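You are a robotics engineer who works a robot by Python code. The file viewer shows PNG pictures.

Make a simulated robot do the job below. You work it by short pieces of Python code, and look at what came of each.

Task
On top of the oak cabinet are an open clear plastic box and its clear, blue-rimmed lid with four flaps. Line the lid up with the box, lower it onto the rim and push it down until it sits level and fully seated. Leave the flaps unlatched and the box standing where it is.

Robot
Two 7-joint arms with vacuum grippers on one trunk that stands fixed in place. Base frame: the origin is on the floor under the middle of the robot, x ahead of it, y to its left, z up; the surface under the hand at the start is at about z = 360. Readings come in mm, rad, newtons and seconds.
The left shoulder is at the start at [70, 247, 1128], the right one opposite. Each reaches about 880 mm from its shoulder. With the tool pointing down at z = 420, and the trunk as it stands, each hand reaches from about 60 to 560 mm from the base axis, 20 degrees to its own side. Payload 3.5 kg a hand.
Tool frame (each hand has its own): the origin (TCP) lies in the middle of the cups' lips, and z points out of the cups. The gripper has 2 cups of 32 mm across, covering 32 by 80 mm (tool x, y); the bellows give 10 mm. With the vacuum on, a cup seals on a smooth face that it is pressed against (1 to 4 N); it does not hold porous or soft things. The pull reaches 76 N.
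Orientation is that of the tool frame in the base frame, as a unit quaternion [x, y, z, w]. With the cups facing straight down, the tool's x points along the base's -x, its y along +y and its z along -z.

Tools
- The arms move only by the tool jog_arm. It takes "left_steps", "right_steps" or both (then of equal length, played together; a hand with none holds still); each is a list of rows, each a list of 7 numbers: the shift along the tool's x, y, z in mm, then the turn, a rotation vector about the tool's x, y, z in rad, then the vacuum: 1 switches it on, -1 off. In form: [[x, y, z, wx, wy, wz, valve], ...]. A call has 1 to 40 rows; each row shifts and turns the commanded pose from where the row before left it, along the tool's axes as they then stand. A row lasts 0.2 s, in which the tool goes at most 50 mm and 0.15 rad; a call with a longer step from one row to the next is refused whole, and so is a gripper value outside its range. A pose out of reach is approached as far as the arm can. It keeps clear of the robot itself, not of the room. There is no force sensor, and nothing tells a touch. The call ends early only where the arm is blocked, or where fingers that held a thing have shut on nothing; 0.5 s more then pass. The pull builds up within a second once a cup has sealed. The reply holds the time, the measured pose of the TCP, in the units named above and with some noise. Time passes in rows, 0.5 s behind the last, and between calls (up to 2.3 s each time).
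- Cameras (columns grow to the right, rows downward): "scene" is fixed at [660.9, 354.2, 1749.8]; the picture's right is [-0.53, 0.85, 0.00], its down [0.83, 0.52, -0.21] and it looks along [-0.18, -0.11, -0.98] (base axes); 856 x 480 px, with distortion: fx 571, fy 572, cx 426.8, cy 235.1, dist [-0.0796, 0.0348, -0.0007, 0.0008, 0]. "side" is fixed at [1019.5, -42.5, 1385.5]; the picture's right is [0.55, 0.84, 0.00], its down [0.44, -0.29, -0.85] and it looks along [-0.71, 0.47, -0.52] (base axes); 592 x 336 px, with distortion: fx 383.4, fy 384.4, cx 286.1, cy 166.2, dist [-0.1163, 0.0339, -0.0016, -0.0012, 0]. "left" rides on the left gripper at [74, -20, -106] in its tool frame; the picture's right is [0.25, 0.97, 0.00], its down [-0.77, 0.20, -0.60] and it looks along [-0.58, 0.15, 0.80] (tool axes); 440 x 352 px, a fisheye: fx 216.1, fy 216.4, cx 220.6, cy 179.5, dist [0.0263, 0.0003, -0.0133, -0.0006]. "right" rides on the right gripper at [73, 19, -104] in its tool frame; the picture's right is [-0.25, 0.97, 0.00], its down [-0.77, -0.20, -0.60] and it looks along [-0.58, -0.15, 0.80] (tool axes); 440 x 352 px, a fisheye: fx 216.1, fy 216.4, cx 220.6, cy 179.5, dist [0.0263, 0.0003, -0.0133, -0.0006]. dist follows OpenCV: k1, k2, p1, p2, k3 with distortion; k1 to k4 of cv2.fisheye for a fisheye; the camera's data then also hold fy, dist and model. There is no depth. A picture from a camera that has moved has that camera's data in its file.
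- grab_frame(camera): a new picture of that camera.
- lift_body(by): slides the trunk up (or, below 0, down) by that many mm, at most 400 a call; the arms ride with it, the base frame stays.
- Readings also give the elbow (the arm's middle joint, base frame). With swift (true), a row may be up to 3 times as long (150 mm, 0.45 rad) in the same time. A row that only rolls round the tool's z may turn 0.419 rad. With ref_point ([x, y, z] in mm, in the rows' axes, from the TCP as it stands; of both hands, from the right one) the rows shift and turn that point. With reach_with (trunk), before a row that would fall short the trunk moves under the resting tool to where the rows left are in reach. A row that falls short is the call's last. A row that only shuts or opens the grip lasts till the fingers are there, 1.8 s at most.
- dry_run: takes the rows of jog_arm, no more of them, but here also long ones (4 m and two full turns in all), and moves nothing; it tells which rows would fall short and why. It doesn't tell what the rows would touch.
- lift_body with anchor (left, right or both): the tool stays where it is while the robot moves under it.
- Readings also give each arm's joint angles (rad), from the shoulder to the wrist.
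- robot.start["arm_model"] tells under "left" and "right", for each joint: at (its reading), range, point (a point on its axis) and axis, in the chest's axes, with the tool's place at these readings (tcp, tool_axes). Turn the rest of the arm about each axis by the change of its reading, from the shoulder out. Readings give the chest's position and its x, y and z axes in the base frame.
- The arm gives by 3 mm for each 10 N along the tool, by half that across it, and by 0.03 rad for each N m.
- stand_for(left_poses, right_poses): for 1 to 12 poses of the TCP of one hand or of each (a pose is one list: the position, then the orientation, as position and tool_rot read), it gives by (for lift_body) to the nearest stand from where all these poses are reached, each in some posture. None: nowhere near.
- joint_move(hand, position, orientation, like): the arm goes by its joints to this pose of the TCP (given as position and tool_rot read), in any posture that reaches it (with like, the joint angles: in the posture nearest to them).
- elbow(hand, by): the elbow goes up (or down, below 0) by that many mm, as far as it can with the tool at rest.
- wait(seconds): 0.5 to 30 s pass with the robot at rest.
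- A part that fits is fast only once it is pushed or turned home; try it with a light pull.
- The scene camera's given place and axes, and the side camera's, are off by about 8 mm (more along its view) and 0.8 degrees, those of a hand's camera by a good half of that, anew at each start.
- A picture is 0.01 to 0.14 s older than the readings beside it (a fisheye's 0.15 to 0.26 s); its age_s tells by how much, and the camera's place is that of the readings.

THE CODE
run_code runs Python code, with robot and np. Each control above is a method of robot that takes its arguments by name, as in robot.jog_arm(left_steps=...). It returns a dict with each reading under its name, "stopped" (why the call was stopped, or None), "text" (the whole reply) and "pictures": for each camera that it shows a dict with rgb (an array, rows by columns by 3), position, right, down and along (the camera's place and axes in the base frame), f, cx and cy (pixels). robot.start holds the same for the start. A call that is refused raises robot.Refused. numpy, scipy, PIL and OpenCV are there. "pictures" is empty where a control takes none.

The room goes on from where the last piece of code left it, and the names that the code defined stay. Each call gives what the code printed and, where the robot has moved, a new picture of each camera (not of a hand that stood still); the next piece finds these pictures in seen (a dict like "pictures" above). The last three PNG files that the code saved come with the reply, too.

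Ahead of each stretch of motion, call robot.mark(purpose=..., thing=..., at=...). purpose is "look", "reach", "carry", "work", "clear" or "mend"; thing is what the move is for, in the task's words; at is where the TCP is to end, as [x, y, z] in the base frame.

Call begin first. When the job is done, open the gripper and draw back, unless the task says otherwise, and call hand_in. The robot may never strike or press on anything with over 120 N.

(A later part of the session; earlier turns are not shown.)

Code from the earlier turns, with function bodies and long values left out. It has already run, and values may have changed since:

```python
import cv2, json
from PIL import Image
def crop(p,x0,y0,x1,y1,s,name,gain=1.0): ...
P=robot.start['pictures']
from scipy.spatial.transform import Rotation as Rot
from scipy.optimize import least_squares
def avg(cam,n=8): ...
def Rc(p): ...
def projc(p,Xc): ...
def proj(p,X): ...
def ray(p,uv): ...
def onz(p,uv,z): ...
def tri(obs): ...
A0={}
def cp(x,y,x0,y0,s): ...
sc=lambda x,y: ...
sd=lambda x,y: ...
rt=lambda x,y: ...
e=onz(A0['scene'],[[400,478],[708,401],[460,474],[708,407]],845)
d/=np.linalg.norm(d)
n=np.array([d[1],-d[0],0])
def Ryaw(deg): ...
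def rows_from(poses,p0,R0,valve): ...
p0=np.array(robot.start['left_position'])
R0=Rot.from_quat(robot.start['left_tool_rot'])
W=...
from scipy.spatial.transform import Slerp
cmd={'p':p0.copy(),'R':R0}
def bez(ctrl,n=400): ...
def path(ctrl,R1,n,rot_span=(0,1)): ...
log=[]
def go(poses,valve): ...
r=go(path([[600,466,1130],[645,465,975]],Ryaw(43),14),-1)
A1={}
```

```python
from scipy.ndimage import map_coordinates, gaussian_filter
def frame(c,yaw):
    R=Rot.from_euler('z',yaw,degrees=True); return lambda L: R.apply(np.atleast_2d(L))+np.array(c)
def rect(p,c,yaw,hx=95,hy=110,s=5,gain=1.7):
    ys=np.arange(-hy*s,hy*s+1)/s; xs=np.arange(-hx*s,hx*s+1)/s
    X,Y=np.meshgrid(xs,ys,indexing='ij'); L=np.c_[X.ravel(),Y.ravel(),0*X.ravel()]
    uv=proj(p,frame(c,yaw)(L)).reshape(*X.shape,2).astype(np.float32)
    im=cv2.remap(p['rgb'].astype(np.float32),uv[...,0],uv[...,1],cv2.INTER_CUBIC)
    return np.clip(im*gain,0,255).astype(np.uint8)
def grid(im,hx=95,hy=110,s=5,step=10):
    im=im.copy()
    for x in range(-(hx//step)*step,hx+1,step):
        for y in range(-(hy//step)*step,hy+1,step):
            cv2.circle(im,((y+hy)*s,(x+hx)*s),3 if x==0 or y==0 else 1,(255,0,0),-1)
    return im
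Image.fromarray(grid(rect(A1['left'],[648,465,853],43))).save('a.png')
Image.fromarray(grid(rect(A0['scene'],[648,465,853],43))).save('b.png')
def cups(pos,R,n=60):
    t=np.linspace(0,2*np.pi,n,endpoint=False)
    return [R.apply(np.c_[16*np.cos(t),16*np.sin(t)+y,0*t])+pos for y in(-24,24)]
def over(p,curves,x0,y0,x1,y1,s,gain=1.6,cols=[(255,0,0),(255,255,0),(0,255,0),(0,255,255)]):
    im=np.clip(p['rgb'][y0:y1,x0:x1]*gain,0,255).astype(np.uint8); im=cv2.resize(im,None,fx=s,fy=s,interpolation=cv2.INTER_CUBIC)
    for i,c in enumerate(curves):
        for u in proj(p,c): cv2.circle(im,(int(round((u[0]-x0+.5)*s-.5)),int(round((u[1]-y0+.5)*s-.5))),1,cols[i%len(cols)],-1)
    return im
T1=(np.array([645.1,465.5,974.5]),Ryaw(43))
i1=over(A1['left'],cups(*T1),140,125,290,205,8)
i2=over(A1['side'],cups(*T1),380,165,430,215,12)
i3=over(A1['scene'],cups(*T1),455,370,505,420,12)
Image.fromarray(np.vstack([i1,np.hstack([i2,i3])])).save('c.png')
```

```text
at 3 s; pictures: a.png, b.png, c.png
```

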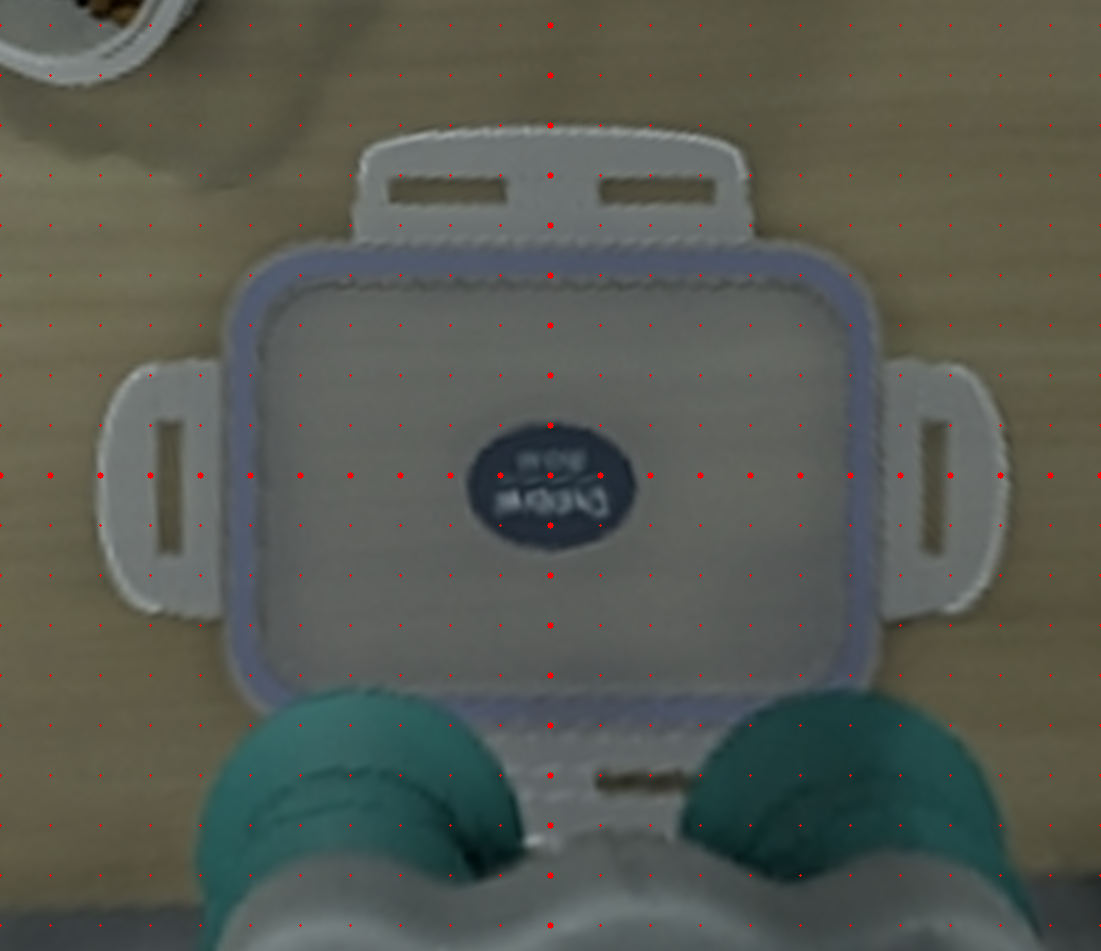

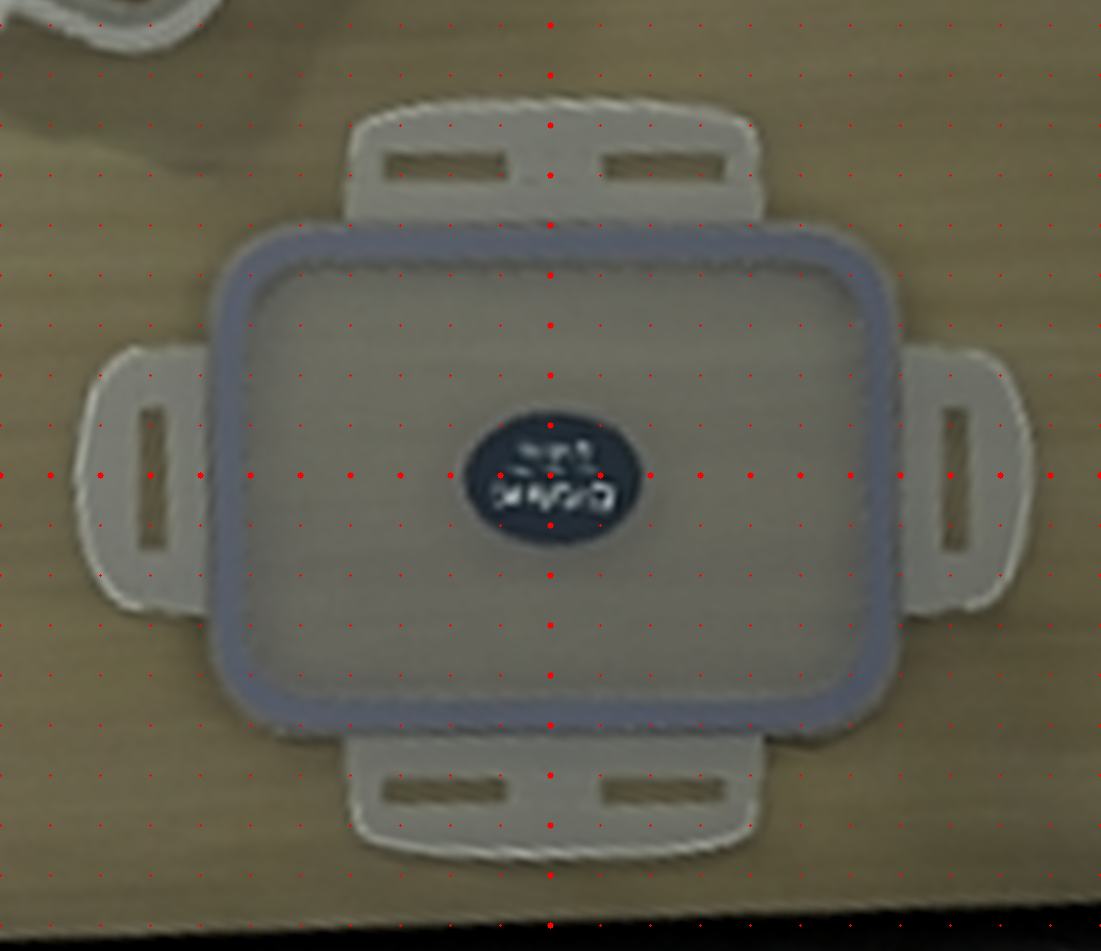

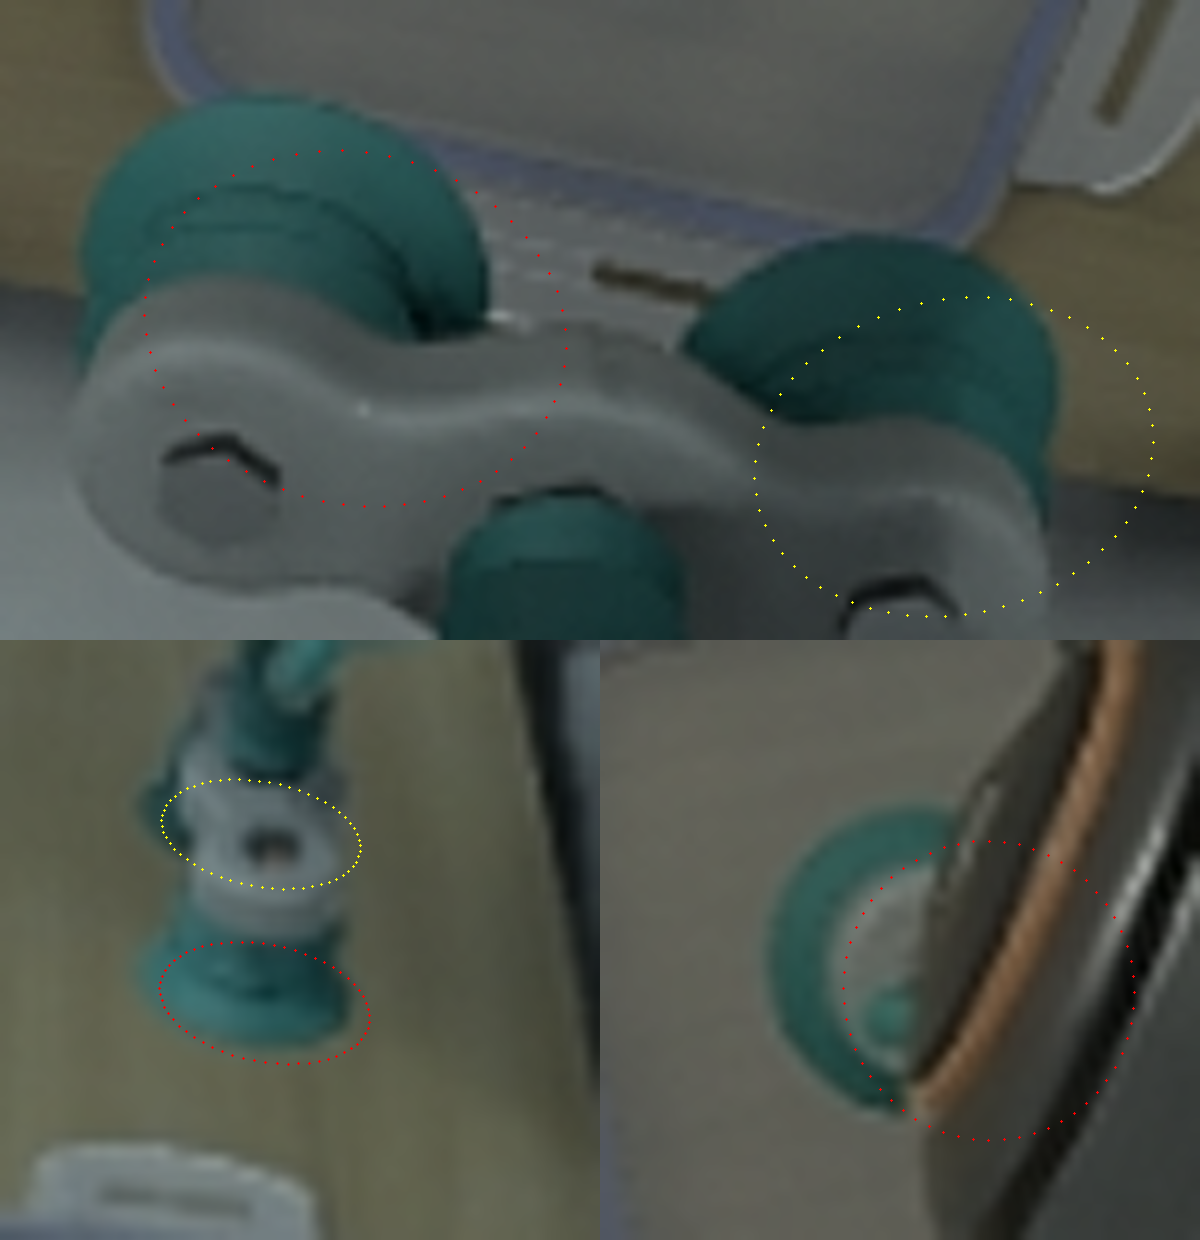

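```python
T0L=(np.array([337.3,476.8,1181.0]),Ryaw(0)); T0R=(np.array([451.05,85.55,1186.55]),Rot.from_quat([-0.0007,1,0,0]))
i1=over(A0['right'],cups(*T0R),140,125,290,205,8)
i2=over(A0['side'],cups(*T0R),120,60,180,110,10)
i3=over(A0['side'],cups(*T0L),285,10,345,60,10)
Image.fromarray(np.vstack([i1,np.hstack([i2,i3])])).save('a.png')
i2=over(A0['scene'],cups(*T0R),300,30,360,90,10)
i3=over(A0['scene'],cups(*T0L),635,115,735,190,8)
Image.fromarray(np.hstack([i2,i3])).save('b.png')
Image.fromarray(grid(rect(A0['scene'],[617,277,898],19,70,85,7),70,85,7)).save('c.png')
```

```text
at 3 s; pictures: a.png, b.png, c.png
```

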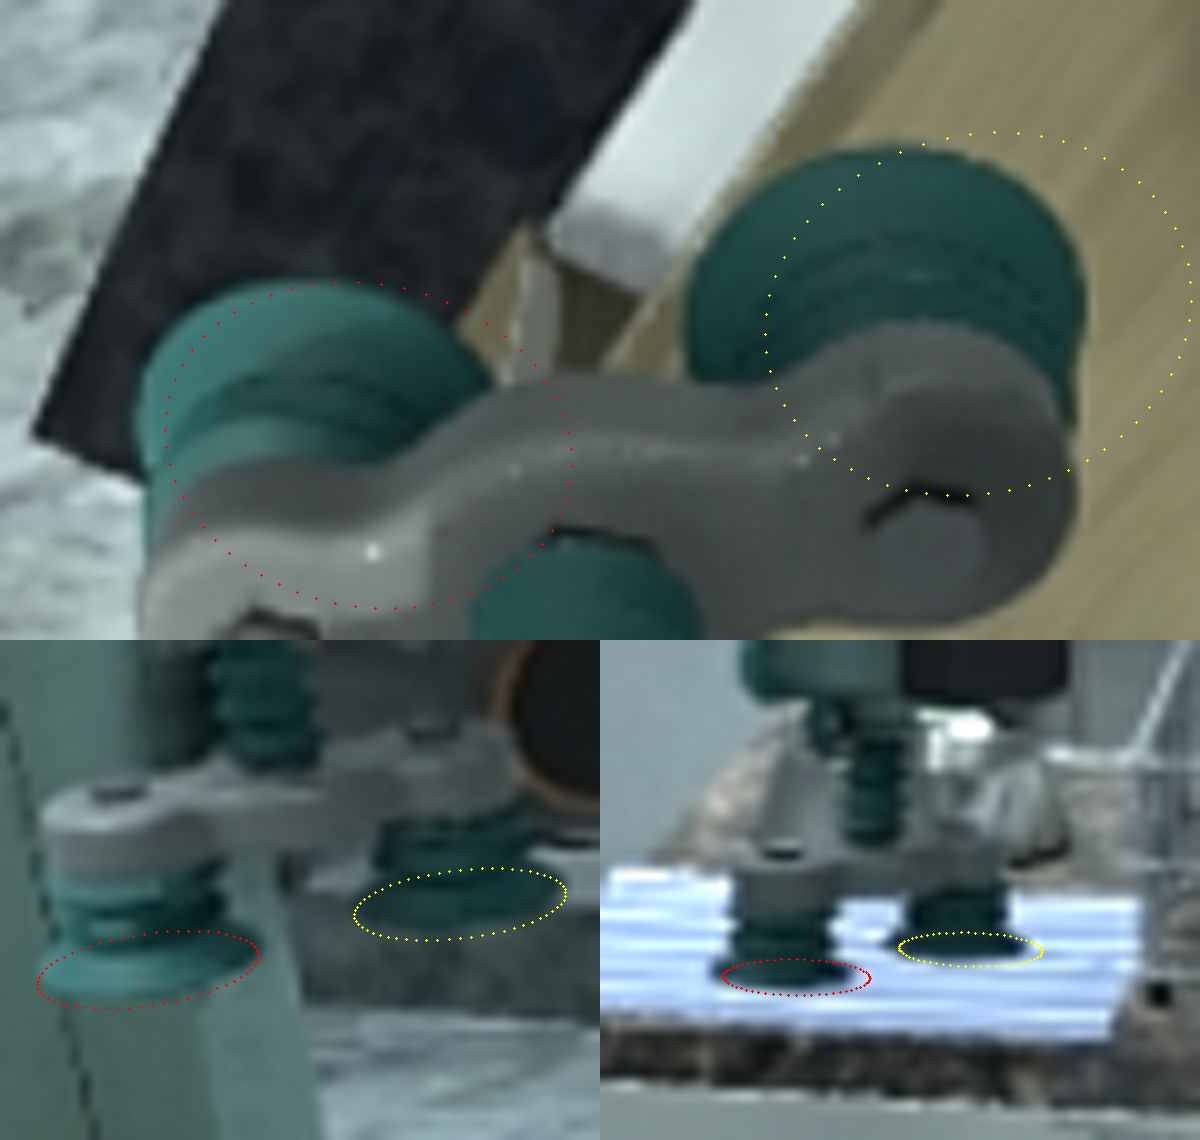

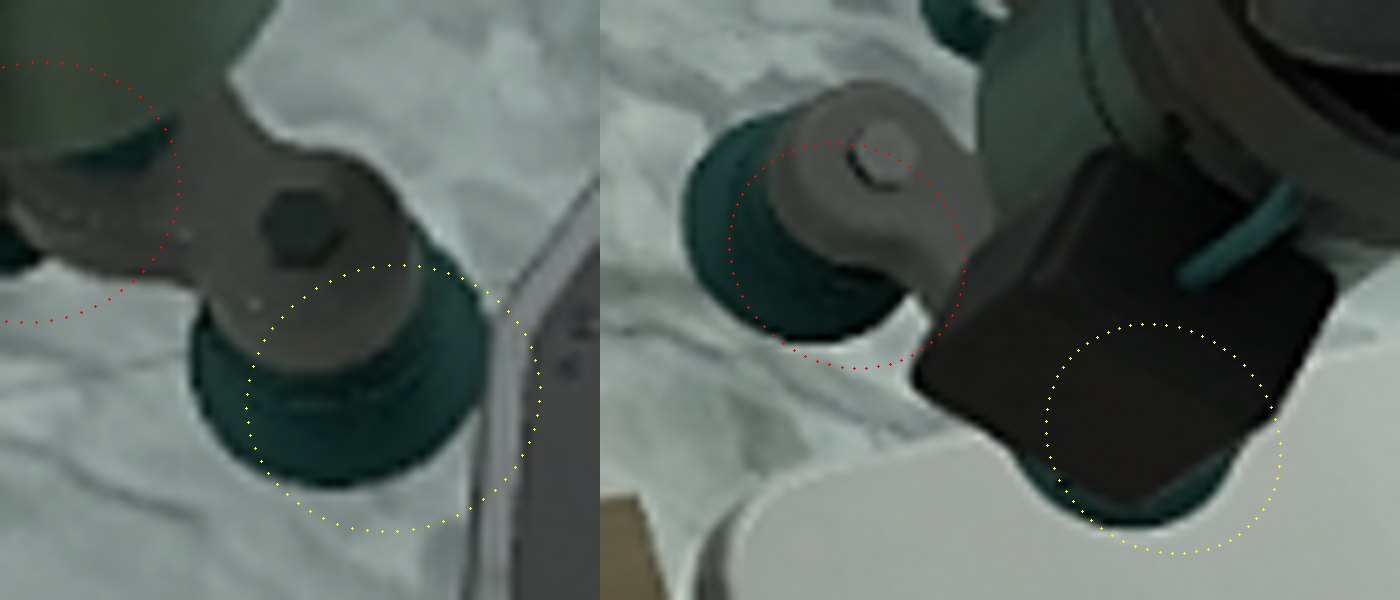

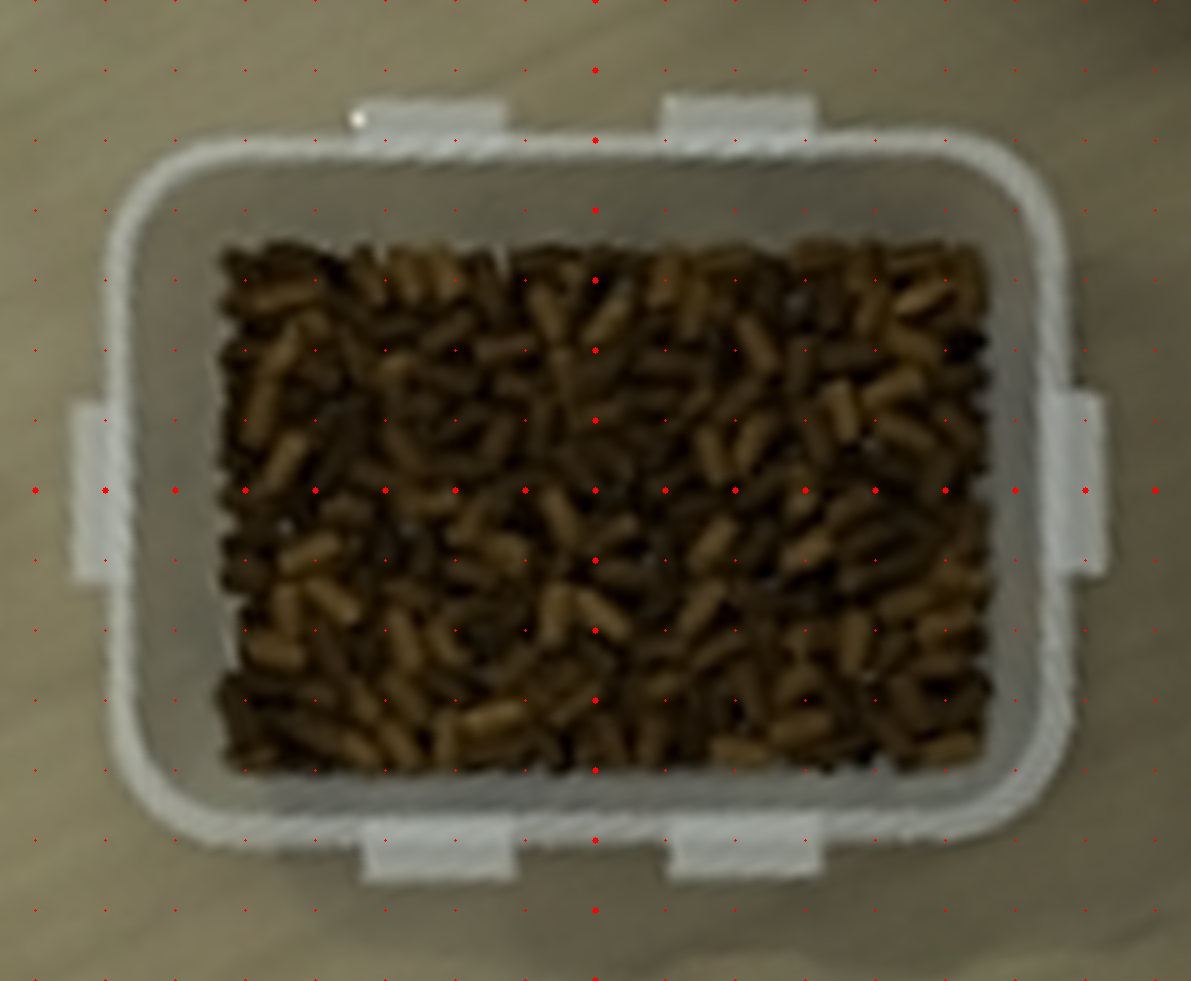

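```python
CAMS=['scene','side','left','right']
def corr(p,d):
    q=dict(p); R=Rc(p); q['position']=np.array(p['position'])+R@np.array(d[:3]); R2=R@Rot.from_rotvec(np.radians(d[3:])).as_matrix()
    q['right'],q['down'],q['along']=R2.T; return q
S=dict(scene=np.zeros(6),side=np.zeros(6),left=np.zeros(6),right=np.zeros(6),lid=np.array([648,465,850,43.]),box=np.array([617,277,898,19.4]),
       ld=np.array([62.4,21.8,80.2,0.]),bd=np.array([53,21.8,71.]))
PRI=dict(scene=(np.zeros(6),np.array([6,6,10,.6,.6,.6])),side=(np.zeros(6),np.array([6,6,10,.6,.6,.6])),left=(np.zeros(6),np.array([4,4,6,.35,.35,.35])),right=(np.zeros(6),np.array([4,4,6,.35,.35,.35])))
def lidpts(S):
    a,b,c,dz=S['ld']; return dict(zip(['t1','t2','L','R','b1','b2','lab'],frame(S['lid'][:3],S['lid'][3])([[-a,-b,dz],[-a,b,dz],[0,-c,dz],[0,c,dz],[a,-b,dz],[a,b,dz],[0,0,0]])))
def boxpts(S):
    a,b,c=S['bd']; return dict(zip(['t1','t2','L','R','b1','b2'],frame(S['box'][:3],S['box'][3])([[-a,-b,0],[-a,b,0],[0,-c,0],[0,c,0],[a,-b,0],[a,b,0]])))
def unrect(p,c,yaw,col,row,hx=95,hy=110,s=5): return proj(p,frame(c,yaw)([row/s-hx,col/s-hy,0]))[0]
OBS=[]
for k,v in dict(t1=(448,190),t2=(657,190),L=(170,487),R=(934,487),lab=(551,486)).items(): OBS.append(('left',A1['left'],lambda S,k=k:lidpts(S)[k],unrect(A1['left'],[648,465,853],43,*v),.3))
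for k,v in dict(t1=(445,166),t2=(663,167),L=(153,478),R=(955,479),b1=(445,790),b2=(663,790),lab=(553,478)).items(): OBS.append(('scene',A0['scene'],lambda S,k=k:lidpts(S)[k],unrect(A0['scene'],[648,465,853],43,*v),.2))
for k,v in dict(lab=(807,271),L=(806,434),R=(808,130),t1=(623,286),t2=(631,205),b1=(993,337),b2=(984,253)).items(): OBS.append(('side',A0['side'],lambda S,k=k:lidpts(S)[k],sd(*v)[1],.3))
for k,v in dict(lab=(797,356),L=(645,523),R=(943,188),t1=(665,293),t2=(752,194)).items(): OBS.append(('right',A0['right'],lambda S,k=k:lidpts(S)[k],rt(*v)[1],.4))
for k,v in dict(t1=(432,118),t2=(739,113),L=(90,493),R=(1088,484),b1=(439,864),b2=(745,860)).items(): OBS.append(('scene',A0['scene'],lambda S,k=k:boxpts(S)[k],unrect(A0['scene'],[617,277,898],19,*v,70,85,7),.3))
for k,v in dict(L=(185,477),R=(448,217),t1=(140,305),t2=(226,232),b1=(432,455),b2=(510,368)).items(): OBS.append(('side',A0['side'],lambda S,k=k:boxpts(S)[k],sd(*v)[1],.6))
for k,v in dict(L=(135,540),R=(566,315),t1=(222,310),t2=(362,235),b1=(345,598),b2=(472,528)).items(): OBS.append(('right',A0['right'],lambda S,k=k:boxpts(S)[k],rt(*v)[1],.6))
for k,v in dict(R=(560,358),t1=(245,240),t2=(364,224),b1=(358,503),b2=(476,496)).items(): OBS.append(('left',A0['left'],lambda S,k=k:boxpts(S)[k],cp(*v,70,130,8),.6))
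def cc(T,i): return T[1].apply([0,(-24,24)[i],0])+T[0]
for cam,p,T,i,d in [('left',A1['left'],T1,0,(-72/8,-62/8)),('left',A1['left'],T1,1,(-89/8,-67/8)),('side',A1['side'],T1,0,(-22/12,-16/12)),('scene',A1['scene'],T1,0,(-77/12,-33/12)),
   ('right',A0['right'],T0R,0,(-42/8,-12/8)),('right',A0['right'],T0R,1,(-92/8,2/8)),('side',A0['side'],T0R,0,(0,-.5)),('side',A0['side'],T0L,0,(-1.2,-.7)),('side',A0['side'],T0L,1,(-1.2,-.5)),
   ('scene',A0['scene'],T0R,1,(-5.5,-4.3)),('scene',A0['scene'],T0L,0,(-46/8,-28/8))]:
    OBS.append((cam,p,lambda S,X=cc(T,i):X,proj(p,cc(T,i))[0]+d,.5 if cam in('scene','side') else 1))
def solve(S,keys,resf,loss='linear'):
    sz=[len(S[k]) for k in keys]
    def un(x):
        Q=dict(S); i=0
        for k,n in zip(keys,sz): Q[k]=x[i:i+n]; i+=n
        return Q
    def f(x):
        Q=un(x); return np.concatenate([resf(Q)]+[(Q[k]-PRI[k][0])/PRI[k][1] for k in keys if k in PRI])
    o=least_squares(f,np.concatenate([S[k] for k in keys]),loss=loss,diff_step=None,x_scale=1.0)
    C=np.linalg.pinv(o.jac.T@o.jac); return un(o.x),un(np.sqrt(np.diag(C))),o
def resP(Q): return np.concatenate([(proj(corr(p,Q[c]),f(Q))[0]-uv)/s for c,p,f,uv,s in OBS])
S,E,o=solve(S,list(S),resP)
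for k in S: print(k,S[k].round(2),E[k].round(2))
print(resP(S).reshape(-1,2).round(1).tolist())
```

```text
scene [ 4.97  3.77  0.67 -0.04  0.16 -0.2 ] [2.76 1.84 0.98 0.14 0.22 0.09]
side [ 1.51  1.33 -4.37 -0.07  0.02  0.1 ] [2.47 1.99 1.43 0.15 0.18 0.08]
left [ 5.94  4.69 -5.25 -0.23  0.27 -0.09] [0.58 0.63 0.96 0.16 0.12 0.18]
right [  5.01   0.7  -10.04   0.04   0.14  -0.25] [0.68 0.73 2.02 0.21 0.17 0.16]
lid [646.83 475.6  847.44  43.15] [0.46 0.63 1.22 0.14]
box [616.49 284.67 893.56  19.64] [0.56 0.46 1.04 0.18]
ld [62.65 21.95 80.55  0.68] [0.17 0.13 0.24 0.64]
bd [53.32 22.01 71.46] [0.21 0.2  0.3 ]
[[0.2, -0.1], [-0.2, -0.0], [-0.3, -0.0], [-0.2, 0.0], [0.5, 0.1], [-0.1, 0.3], [0.1, -0.4], [-0.0, 0.3], [-0.2, -0.4], [-0.2, 0.2], [0.1, 0.1], [0.4, 0.0], [-0.3, 0.0], [-0.4, -0.3], [-0.2, -0.1], [0.3, -0.6], [0.6, -0.2], [-0.5, 0.6], [0.4, 0.5], [0.0, -0.4], [-0.2, 0.1], [-0.5, -0.2], [0.3, 0.2], [-0.2, 0.3], [-0.0, -0.1], [-0.1, 0.7], [-0.0, -0.1], [-0.3, 0.1], [-0.1, -0.7], [0.2, -0.2], [0.1, -0.1], [-1.0, -0.4], [0.6, 0.3], [-0.4, -0.1], [0.8, 0.3], [0.1, 0.5], [0.3, 0.5], [0.4, -0.7], [0.1, -0.3], [0.3, -0.5], [0.0, 0.1], [-0.1, 0.7], [0.7, -0.3], [-0.8, -0.7], [-0.3, -0.5], [0.8, 0.8], [-0.0, 0.9], [0.2, -0.1], [-0.2, 0.3], [0.4, -0.4], [1.0, -0.4], [-0.2, 0.3], [0.3, -0.1], [-0.4, -0.0], [0.1, 0.4], [-0.1, -0.0], [-0.3, -0.3], [-0.1, 0.7]]
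at 3 s; pictures: none, as the robot has not moved
```

```python
def seg(a,b,n,z=0):
    t=np.linspace(0,1,n)[:,None]; P=np.array(a,float)*(1-t)+np.array(b,float)*t; return np.c_[P,np.full(n,z)]
def rectE(cx,cy,hx,hy,z,step=2.0,m=1.5):
    P=[];N=[]
    for sgn in(-1,1):
        n=max(1,int(2*(hy-m)/step)+1); P.append(seg([cx+sgn*hx,cy-hy+m],[cx+sgn*hx,cy+hy-m],rectE.n.setdefault((round(hy/6),step),max(n,2)),z)); N.append(np.tile([sgn,0,0],(len(P[-1]),1)))
        n=max(1,int(2*(hx-m)/step)+1); P.append(seg([cx-hx+m,cy+sgn*hy],[cx+hx-m,cy+sgn*hy],rectE.n.setdefault((round(hx/6),step),max(n,2)),z)); N.append(np.tile([0,sgn,0],(len(P[-1]),1)))
    return np.vstack(P),np.vstack(N).astype(float)
def rectF(cx,cy,hx,hy,z,nx,ny,m=1.8):
    P=[];N=[]
    for sgn in(-1,1):
        P.append(seg([cx+sgn*hx,cy-hy+m],[cx+sgn*hx,cy+hy-m],ny,z)); N.append(np.tile([sgn,0,0],(ny,1)))
        P.append(seg([cx-hx+m,cy+sgn*hy],[cx+hx-m,cy+sgn*hy],nx,z)); N.append(np.tile([0,sgn,0],(nx,1)))
    return np.vstack(P),np.vstack(N).astype(float)
S['ls']=np.array([2.8,12.4,14.3,18.,13.5]); S['cup']=np.array([16.,24.,0.]); PRI['cup']=(np.array([16.,24,0]),np.array([.3,.1,.5]))
def lidE(Q,k):
    a,b,c,dz=Q['ld']; w,l1,l2,ea,eb=Q['ls']
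    if k=='lab':
        t=np.linspace(0,2*np.pi,32,endpoint=False); N=np.c_[np.cos(t)/eb,np.sin(t)/ea,0*t]
        return np.c_[eb*np.cos(t),ea*np.sin(t),0*t],N/np.linalg.norm(N,axis=1)[:,None]
    if k in 'LR': return rectF(0,c*(1 if k=='R' else -1),l2,w,dz,10,2)
    return rectF(a*(1 if k[0]=='b' else -1),b*(1 if k[1]=='2' else -1),w,l1,dz,2,10)
def place(PN,c,R): return R.apply(PN[0])+c,R.apply(PN[1])
Rz=lambda d:Rot.from_euler('z',d,degrees=True)
def lid0(k): return lambda Q:place(lidE(Q,k),Q['lid'][:3],Rz(Q['lid'][3]))
def cupE(T,i,a0,a1,n=16):
    t=np.radians(np.linspace(a0,a1,n)); N=np.c_[np.cos(t),np.sin(t),0*t]
    return lambda Q:place((N*Q['cup'][0]+[0,Q['cup'][1]*(-1,1)[i],Q['cup'][2]],N),*T)
CH={'g':lambda im:im.mean(2),'r':lambda im:im[...,0],'b':lambda im:im[...,2],'teal':lambda im:im[...,0]-.5*(im[...,1]+im[...,2]),'blue':lambda im:im[...,2]-im[...,0]}
# edge spec: cam, picture, curve fn, channel, sign (+1: value rises outward)
def find(Q,spec,rng=2.0,minc=2.0):
    cam,p,f,ch,sg=spec[:5]; q=corr(p,Q[cam]); P,N=f(Q); u=proj(q,P)
    Tn=np.cross(N,[0,0,1.]); t=proj(q,P+.1*Tn)-u; t/=np.linalg.norm(t,axis=1)[:,None]; n=np.c_[t[:,1],-t[:,0]]
    n*=np.sign(np.sum(n*(proj(q,P+.1*N)-u),1))[:,None]
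    key='_'+ch
    if key not in p: p[key]=gaussian_filter(CH[ch](p['rgb'].astype(float)),.5)
    s=np.arange(-rng-.5,rng+.51,.1); pr=0
    for o in(-.6,0,.6):
        xy=u[:,None]+n[:,None]*s[None,:,None]+o*t[:,None]; pr=pr+map_coordinates(p[key],[xy[...,1],xy[...,0]],order=3,mode='nearest')/3
    g=sg*(pr[:,10:]-pr[:,:-10]); ss=s[5:-5]; j=g.argmax(1); ok=(j>0)&(j<len(ss)-1)&(g.max(1)>minc)
    return u+n*ss[j][:,None],n,ok
ED=[]
for cam,p,ks in [('scene',A0['scene'],['t1','t2','L','R','b1','b2','lab']),('left',A1['left'],['t1','t2','L','R','lab']),('side',A0['side'],['t1','t2','L','b1','b2','lab']),('right',A0['right'],['t1','t2','L','R','lab'])]:
    for k in ks: ED.append((cam,p,lid0(k),'r' if k=='lab' else 'b',1,'lid '+k))
ED+=[('left',A0['left'],cupE(T0L,0,-85,85,24),'teal',1,'cupL0'),('left',A0['left'],cupE(T0L,1,-90,55,24),'teal',1,'cupL1'),
     ('left',A1['left'],cupE(T1,0,-85,85,24),'teal',1,'cupL0'),('left',A1['left'],cupE(T1,1,-90,55,24),'teal',1,'cupL1'),
     ('right',A0['right'],cupE(T0R,0,-55,90,24),'teal',1,'cupR0'),('right',A0['right'],cupE(T0R,1,-85,85,24),'teal',1,'cupR1'),
     ('scene',A1['scene'],cupE(T1,0,-160,-10),'r',1,'cup'),('scene',A0['scene'],cupE(T0R,1,60,210),'r',1,'cup'),('scene',A0['scene'],cupE(T0L,0,120,280),'r',1,'cup'),
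     ('side',A1['side'],cupE(T1,0,-180,0),'r',1,'cup'),('side',A0['side'],cupE(T0L,0,140,300,10),'r',1,'cup'),('side',A0['side'],cupE(T0L,1,140,300,10),'r',1,'cup'),('side',A0['side'],cupE(T0R,1,110,280,12),'r',1,'cup')]
def fitE(S,ED,keys,extra=None,iters=(2.5,1.5,1.2),sig=.3,verbose=True):
    for rng in iters:
        M=[find(S,e,rng) for e in ED]
        def parts(Q):
            cache={}; out=[]
            for e,(u,n,ok) in zip(ED,M):
                if id(e[1]) not in cache: cache[id(e[1])]=corr(e[1],Q[e[0]])
                out.append(np.sum((proj(cache[id(e[1])],e[2](Q)[0])-u)*n,1)[ok])
            return out
        def res(Q):
            r=np.concatenate(parts(Q))/sig; r=np.sign(r)*np.sqrt(2*(np.sqrt(1+r*r)-1))
            return np.r_[r,extra(Q)] if extra else r
        S,E,o=solve(S,keys,res)
    if verbose:
        for e,r in zip(ED,parts(S)): print(e[0],e[5],len(r),'mean %.2f rms %.2f'%(r.mean(),r.std()) if len(r) else '',end=' | ')
        print()
    for k in keys: print(k,S[k].round(2),E[k].round(2))
    return S
OBSb=OBS[24:47]
def exb(Q): return np.concatenate([(proj(corr(p,Q[c]),f(Q))[0]-uv)/s for c,p,f,uv,s in OBSb])
S=fitE(S,ED,list(S),exb)
def show(S,ED,p,cam,x0,y0,x1,y1,s,gain=1.7): return over(corr(p,S[cam]),[e[2](S)[0] for e in ED if e[1] is p],x0,y0,x1,y1,s,gain)
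Image.fromarray(show(S,ED,A1['left'],'left',130,30,310,200,7)).save('a.png')
```

```text
scene lid t1 24 mean -0.08 rms 0.10 | scene lid t2 24 mean -0.06 rms 0.12 | scene lid L 24 mean -0.04 rms 0.10 | scene lid R 24 mean -0.02 rms 0.12 | scene lid b1 24 mean 0.10 rms 0.14 | scene lid b2 24 mean 0.10 rms 0.13 | scene lid lab 32 mean -0.00 rms 0.10 | left lid t1 24 mean -0.07 rms 0.11 | left lid t2 24 mean -0.04 rms 0.13 | left lid L 24 mean 0.06 rms 0.17 | left lid R 24 mean 0.14 rms 0.18 | left lid lab 32 mean -0.02 rms 0.12 | side lid t1 24 mean 0.00 rms 0.10 | side lid t2 24 mean 0.00 rms 0.15 | side lid L 24 mean -0.06 rms 0.11 | side lid b1 24 mean 0.08 rms 0.12 | side lid b2 24 mean 0.22 rms 0.07 | side lid lab 32 mean 0.01 rms 0.13 | right lid t1 24 mean -0.18 rms 0.08 | right lid t2 24 mean -0.17 rms 0.10 | right lid L 24 mean -0.03 rms 0.08 | right lid R 24 mean 0.01 rms 0.07 | right lid lab 32 mean 0.04 rms 0.07 | left cupL0 24 mean 0.43 rms 0.36 | left cupL1 20 mean 0.61 rms 0.20 | left cupL0 21 mean -0.67 rms 0.49 | left cupL1 21 mean -0.74 rms 0.33 | right cupR0 23 mean -0.02 rms 0.07 | right cupR1 24 mean 0.04 rms 0.14 | scene cup 16 mean -0.07 rms 0.12 | scene cup 16 mean -0.06 rms 0.18 | scene cup 16 mean 0.00 rms 0.07 | side cup 16 mean -0.04 rms 0.26 | side cup 10 mean 0.09 rms 0.19 | side cup 10 mean 0.08 rms 0.22 | side cup 12 mean 0.05 rms 0.23 | 
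scene [ 6.01  4.86  1.14  0.06  0.07 -0.25] [1.27 0.57 0.57 0.04 0.1  0.03]
side [-0.22  3.11 -2.28  0.07  0.15  0.06] [1.33 0.73 0.59 0.05 0.1  0.03]
left [ 5.79  2.9  -6.66 -0.59  0.28  0.01] [0.2  0.36 0.47 0.08 0.08 0.09]
right [ 5.680e+00  4.200e-01 -1.241e+01 -1.800e-01 -1.000e-02 -4.400e-01] [0.12 0.37 0.53 0.09 0.04 0.06]
lid [646.42 474.86 848.51  43.14] [0.17 0.27 0.61 0.07]
box [616.33 284.35 894.52  19.68] [0.29 0.25 0.75 0.16]
ld [62.54 21.99 80.45  0.64] [0.06 0.08 0.08 0.17]
bd [53.24 21.98 71.37] [0.2  0.2  0.29]
ls [ 2.68 12.31 14.2  17.76 13.34] [0.03 0.08 0.1  0.09 0.08]
cup [16.31 24.15  0.13] [0.05 0.05 0.49]
at 3 s; pictures: a.png
```

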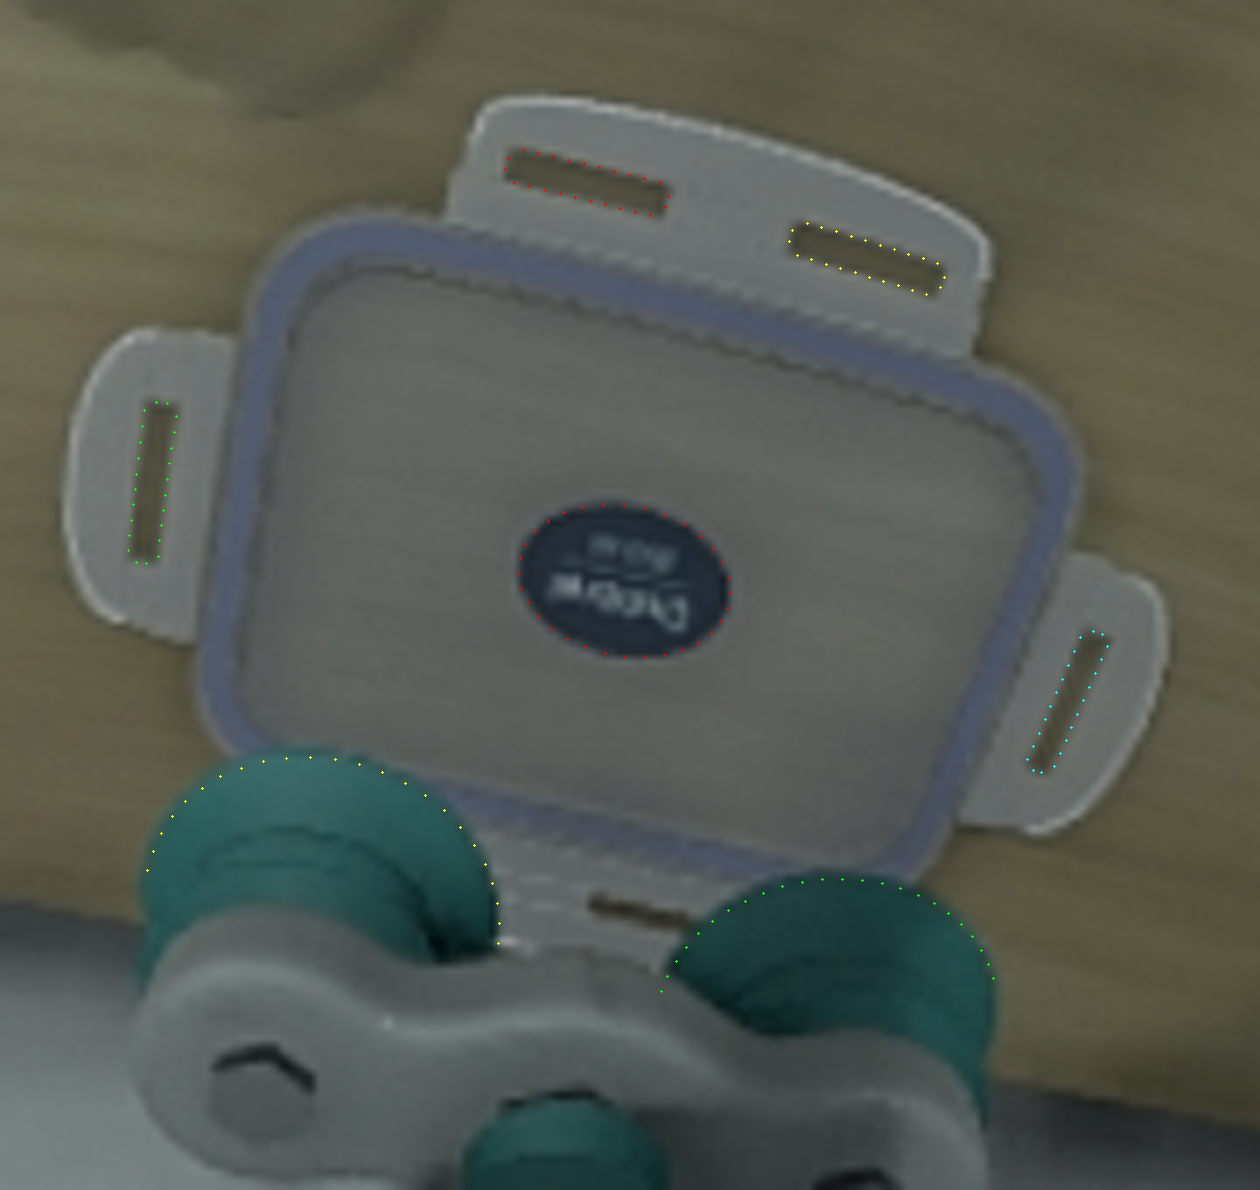

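```python
def camintool(p,pos,q):
    R=Rot.from_quat(q); return R.inv().apply(np.array(p['position'])-pos).round(2),(R.inv().as_matrix()@Rc(p)).T.round(4).tolist()
print(camintool(P['left'],robot.start['left_position'],robot.start['left_tool_rot']))
print(camintool(A0['left'],robot.start['left_position'],robot.start['left_tool_rot']))
L=log[-1][1]
print(camintool(A1['left'],L['left_position'],L['left_tool_rot']))
print(camintool(seen['left'],L['left_position'],L['left_tool_rot']))
for i in range(3):
    g=robot.grab_frame(camera='left'); print({k:v for k,v in g.items() if k!='pictures'},camintool(g['pictures']['left'],L['left_position'],L['left_tool_rot']))
print(np.abs(A0['left']['rgb']-A1['left']['rgb'])[140:200,150:270].mean())
```

```text
(array([  73.7,  -20.1, -106.9]), [[0.2536, 0.9673, 0.0002], [-0.7709, 0.2022, -0.604], [-0.5843, 0.153, 0.797]])
(array([  73.7,  -20.1, -106.9]), [[0.2536, 0.9673, 0.0002], [-0.7709, 0.2022, -0.604], [-0.5843, 0.153, 0.797]])
(array([  74.52,  -20.85, -106.62]), [[0.2526, 0.9676, -0.0023], [-0.7722, 0.2002, -0.603], [-0.583, 0.1541, 0.7977]])
(array([  74.52,  -20.85, -106.62]), [[0.2526, 0.9676, -0.0023], [-0.7722, 0.2002, -0.603], [-0.583, 0.1541, 0.7977]])
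{'stopped': None, 'text': 'taken', 'taken': ''} (array([  74.52,  -20.85, -106.62]), [[0.2526, 0.9676, -0.0023], [-0.7722, 0.2002, -0.603], [-0.583, 0.1541, 0.7977]])
{'stopped': None, 'text': 'taken', 'taken': ''} (array([  74.52,  -20.85, -106.62]), [[0.2526, 0.9676, -0.0023], [-0.7722, 0.2002, -0.603], [-0.583, 0.1541, 0.7977]])
{'stopped': None, 'text': 'taken', 'taken': ''} (array([  74.52,  -20.85, -106.62]), [[0.2526, 0.9676, -0.0023], [-0.7722, 0.2002, -0.603], [-0.583, 0.1541, 0.7977]])
8.816261574074074
at 3 s; pictures: none, as the robot has not moved
```

```python
robot.mark(purpose='reach',thing='lid',at=[646.6,474.8,844.5])
ps=path([[646.6,474.8,940],[646.6,474.8,900],[646.6,474.8,844.5]],Ryaw(43.15),10)
ps+= [ps[-1]]*3
r=go(ps,[-1]*8+[1]*5)
A2={}
for c in ['scene','side','right','left']: A2[c],_=avg(c,8)
crop(A2['left'],0,0,440,352,3,'a.png',1.6)
crop(A2['side'],340,170,450,280,8,'b.png',1.6)
```

```text
time: 6.2
left_position: [647.3, 473.8, 848.2]
left_tool_rot: [-0.366, 0.931, 0.001, 0.0]
left_joint angles: [1.941, 0.295, -0.309, 1.04, -0.286, -0.871, 0.586]
left_elbow: [396.5, 361.2, 1221.2]
right_position: [450.0, 85.2, 1187.1]
right_tool_rot: [-0.001, 1.0, 0.0, 0.0]
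right_joint angles: [2.618, -0.243, 1.066, 1.262, 1.154, -1.194, -0.077]
right_elbow: [253.9, -133.6, 1418.1]
left joints allow a turn about the tool's z of: [4.538, -3.84]
trunk travel left (down, up): [-623.0, 217.0]
chest position: [-0.8, -1.1, 1127.4]
chest axes: [[1.0, -0.0001, 0.0006], [0.0001, 1.0, 0.0008], [-0.0006, -0.0008, 1.0]]
cmd [646.6 474.8 844.5] [-0.3677  0.9299  0.      0.    ] stopped None
at 6 s; pictures: scene, left, side, a.png, b.png
```

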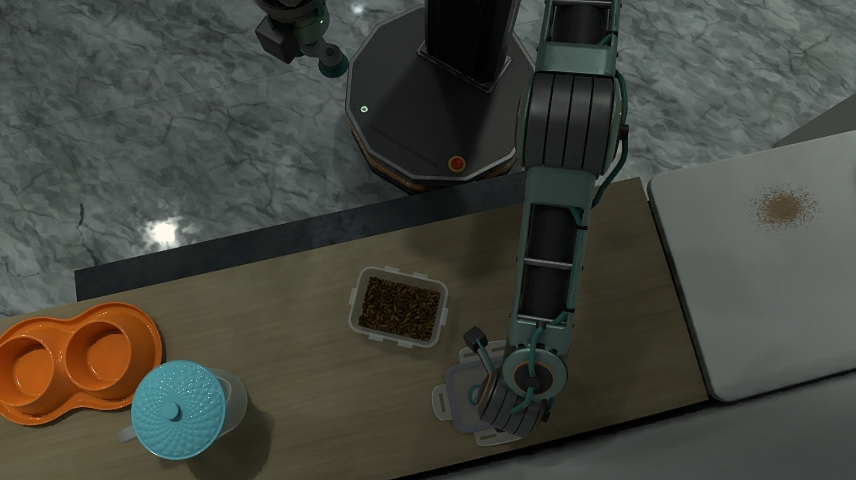

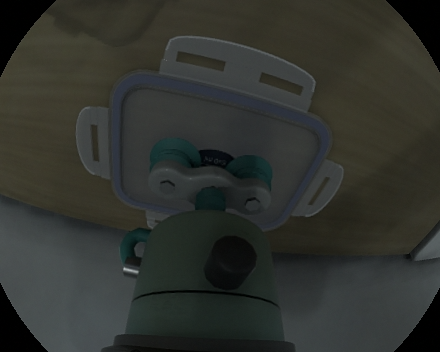

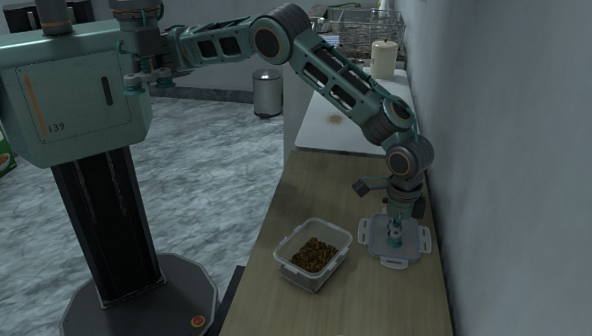

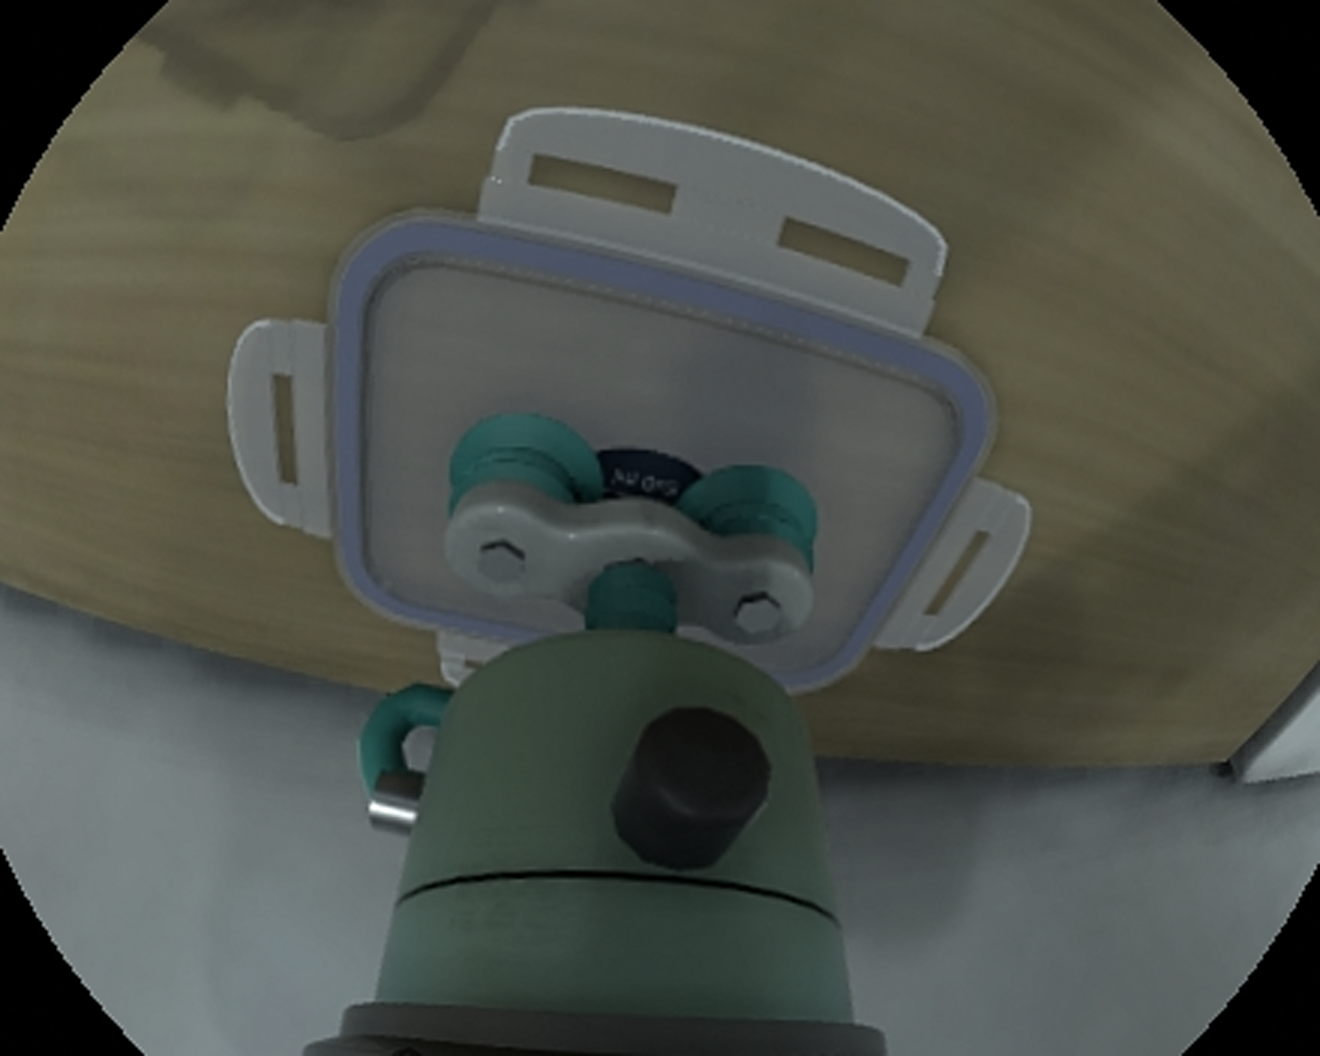

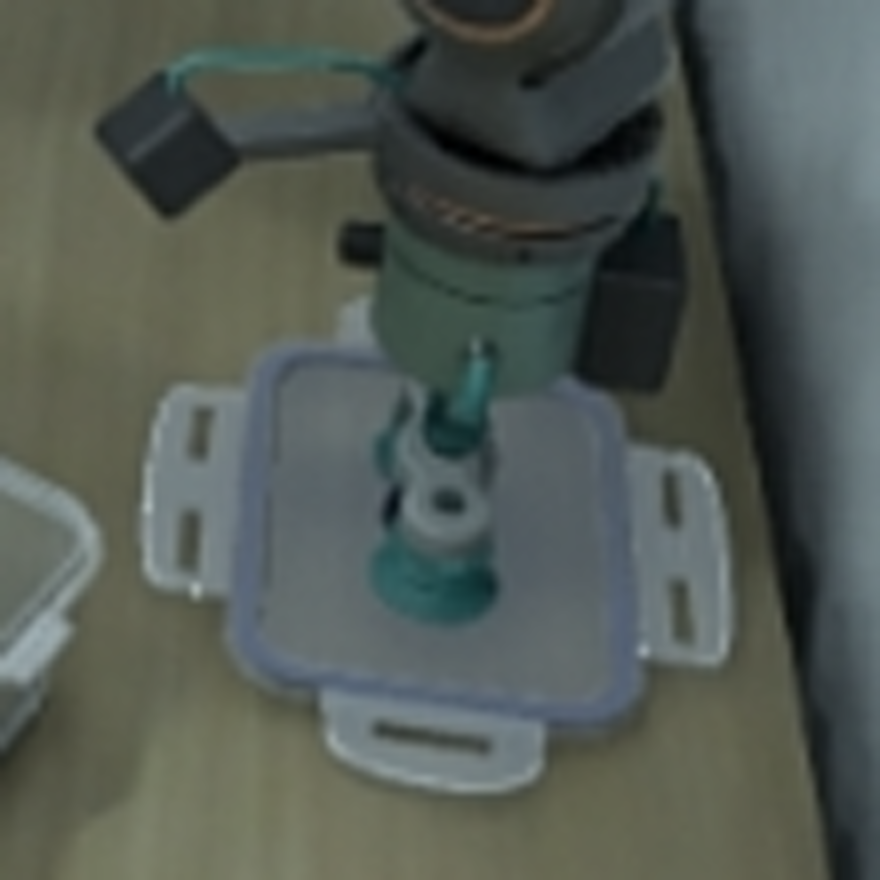

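```python
def rr(hx,hy,r,z,nx=14,ny=20,nc=7):
    P=[];N=[]
    for sg in(-1,1):
        P.append(seg([sg*hx,-hy+r],[sg*hx,hy-r],ny,z)); N.append(np.tile([sg,0,0],(ny,1)))
        P.append(seg([-hx+r,sg*hy],[hx-r,sg*hy],nx,z)); N.append(np.tile([0,sg,0],(nx,1)))
    t=np.linspace(0,np.pi/2,nc+2)[1:-1]
    for a in(-1,1):
        for b in(-1,1):
            n=np.c_[a*np.cos(t),b*np.sin(t),0*t]; P.append(n*r+[a*(hx-r),b*(hy-r),z]); N.append(n)
    return np.vstack(P),np.vstack(N).astype(float)
B=lambda PN,Q:place(PN,Q['box'][:3],Rz(Q['box'][3]))
cv=[B(rr(51,69,18,z),S)[0] for z in(0,6)]
Image.fromarray(over(corr(A0['side'],S['side']),cv,268,210,358,300,13)).save('a.png')
Image.fromarray(over(corr(A1['left'],S['left']),cv,90,0,200,40,11)).save('b.png')
Image.fromarray(over(corr(A0['right'],S['right']),cv,285,100,360,172,14)).save('c.png')
```

```text
at 6 s; pictures: a.png, b.png, c.png
```

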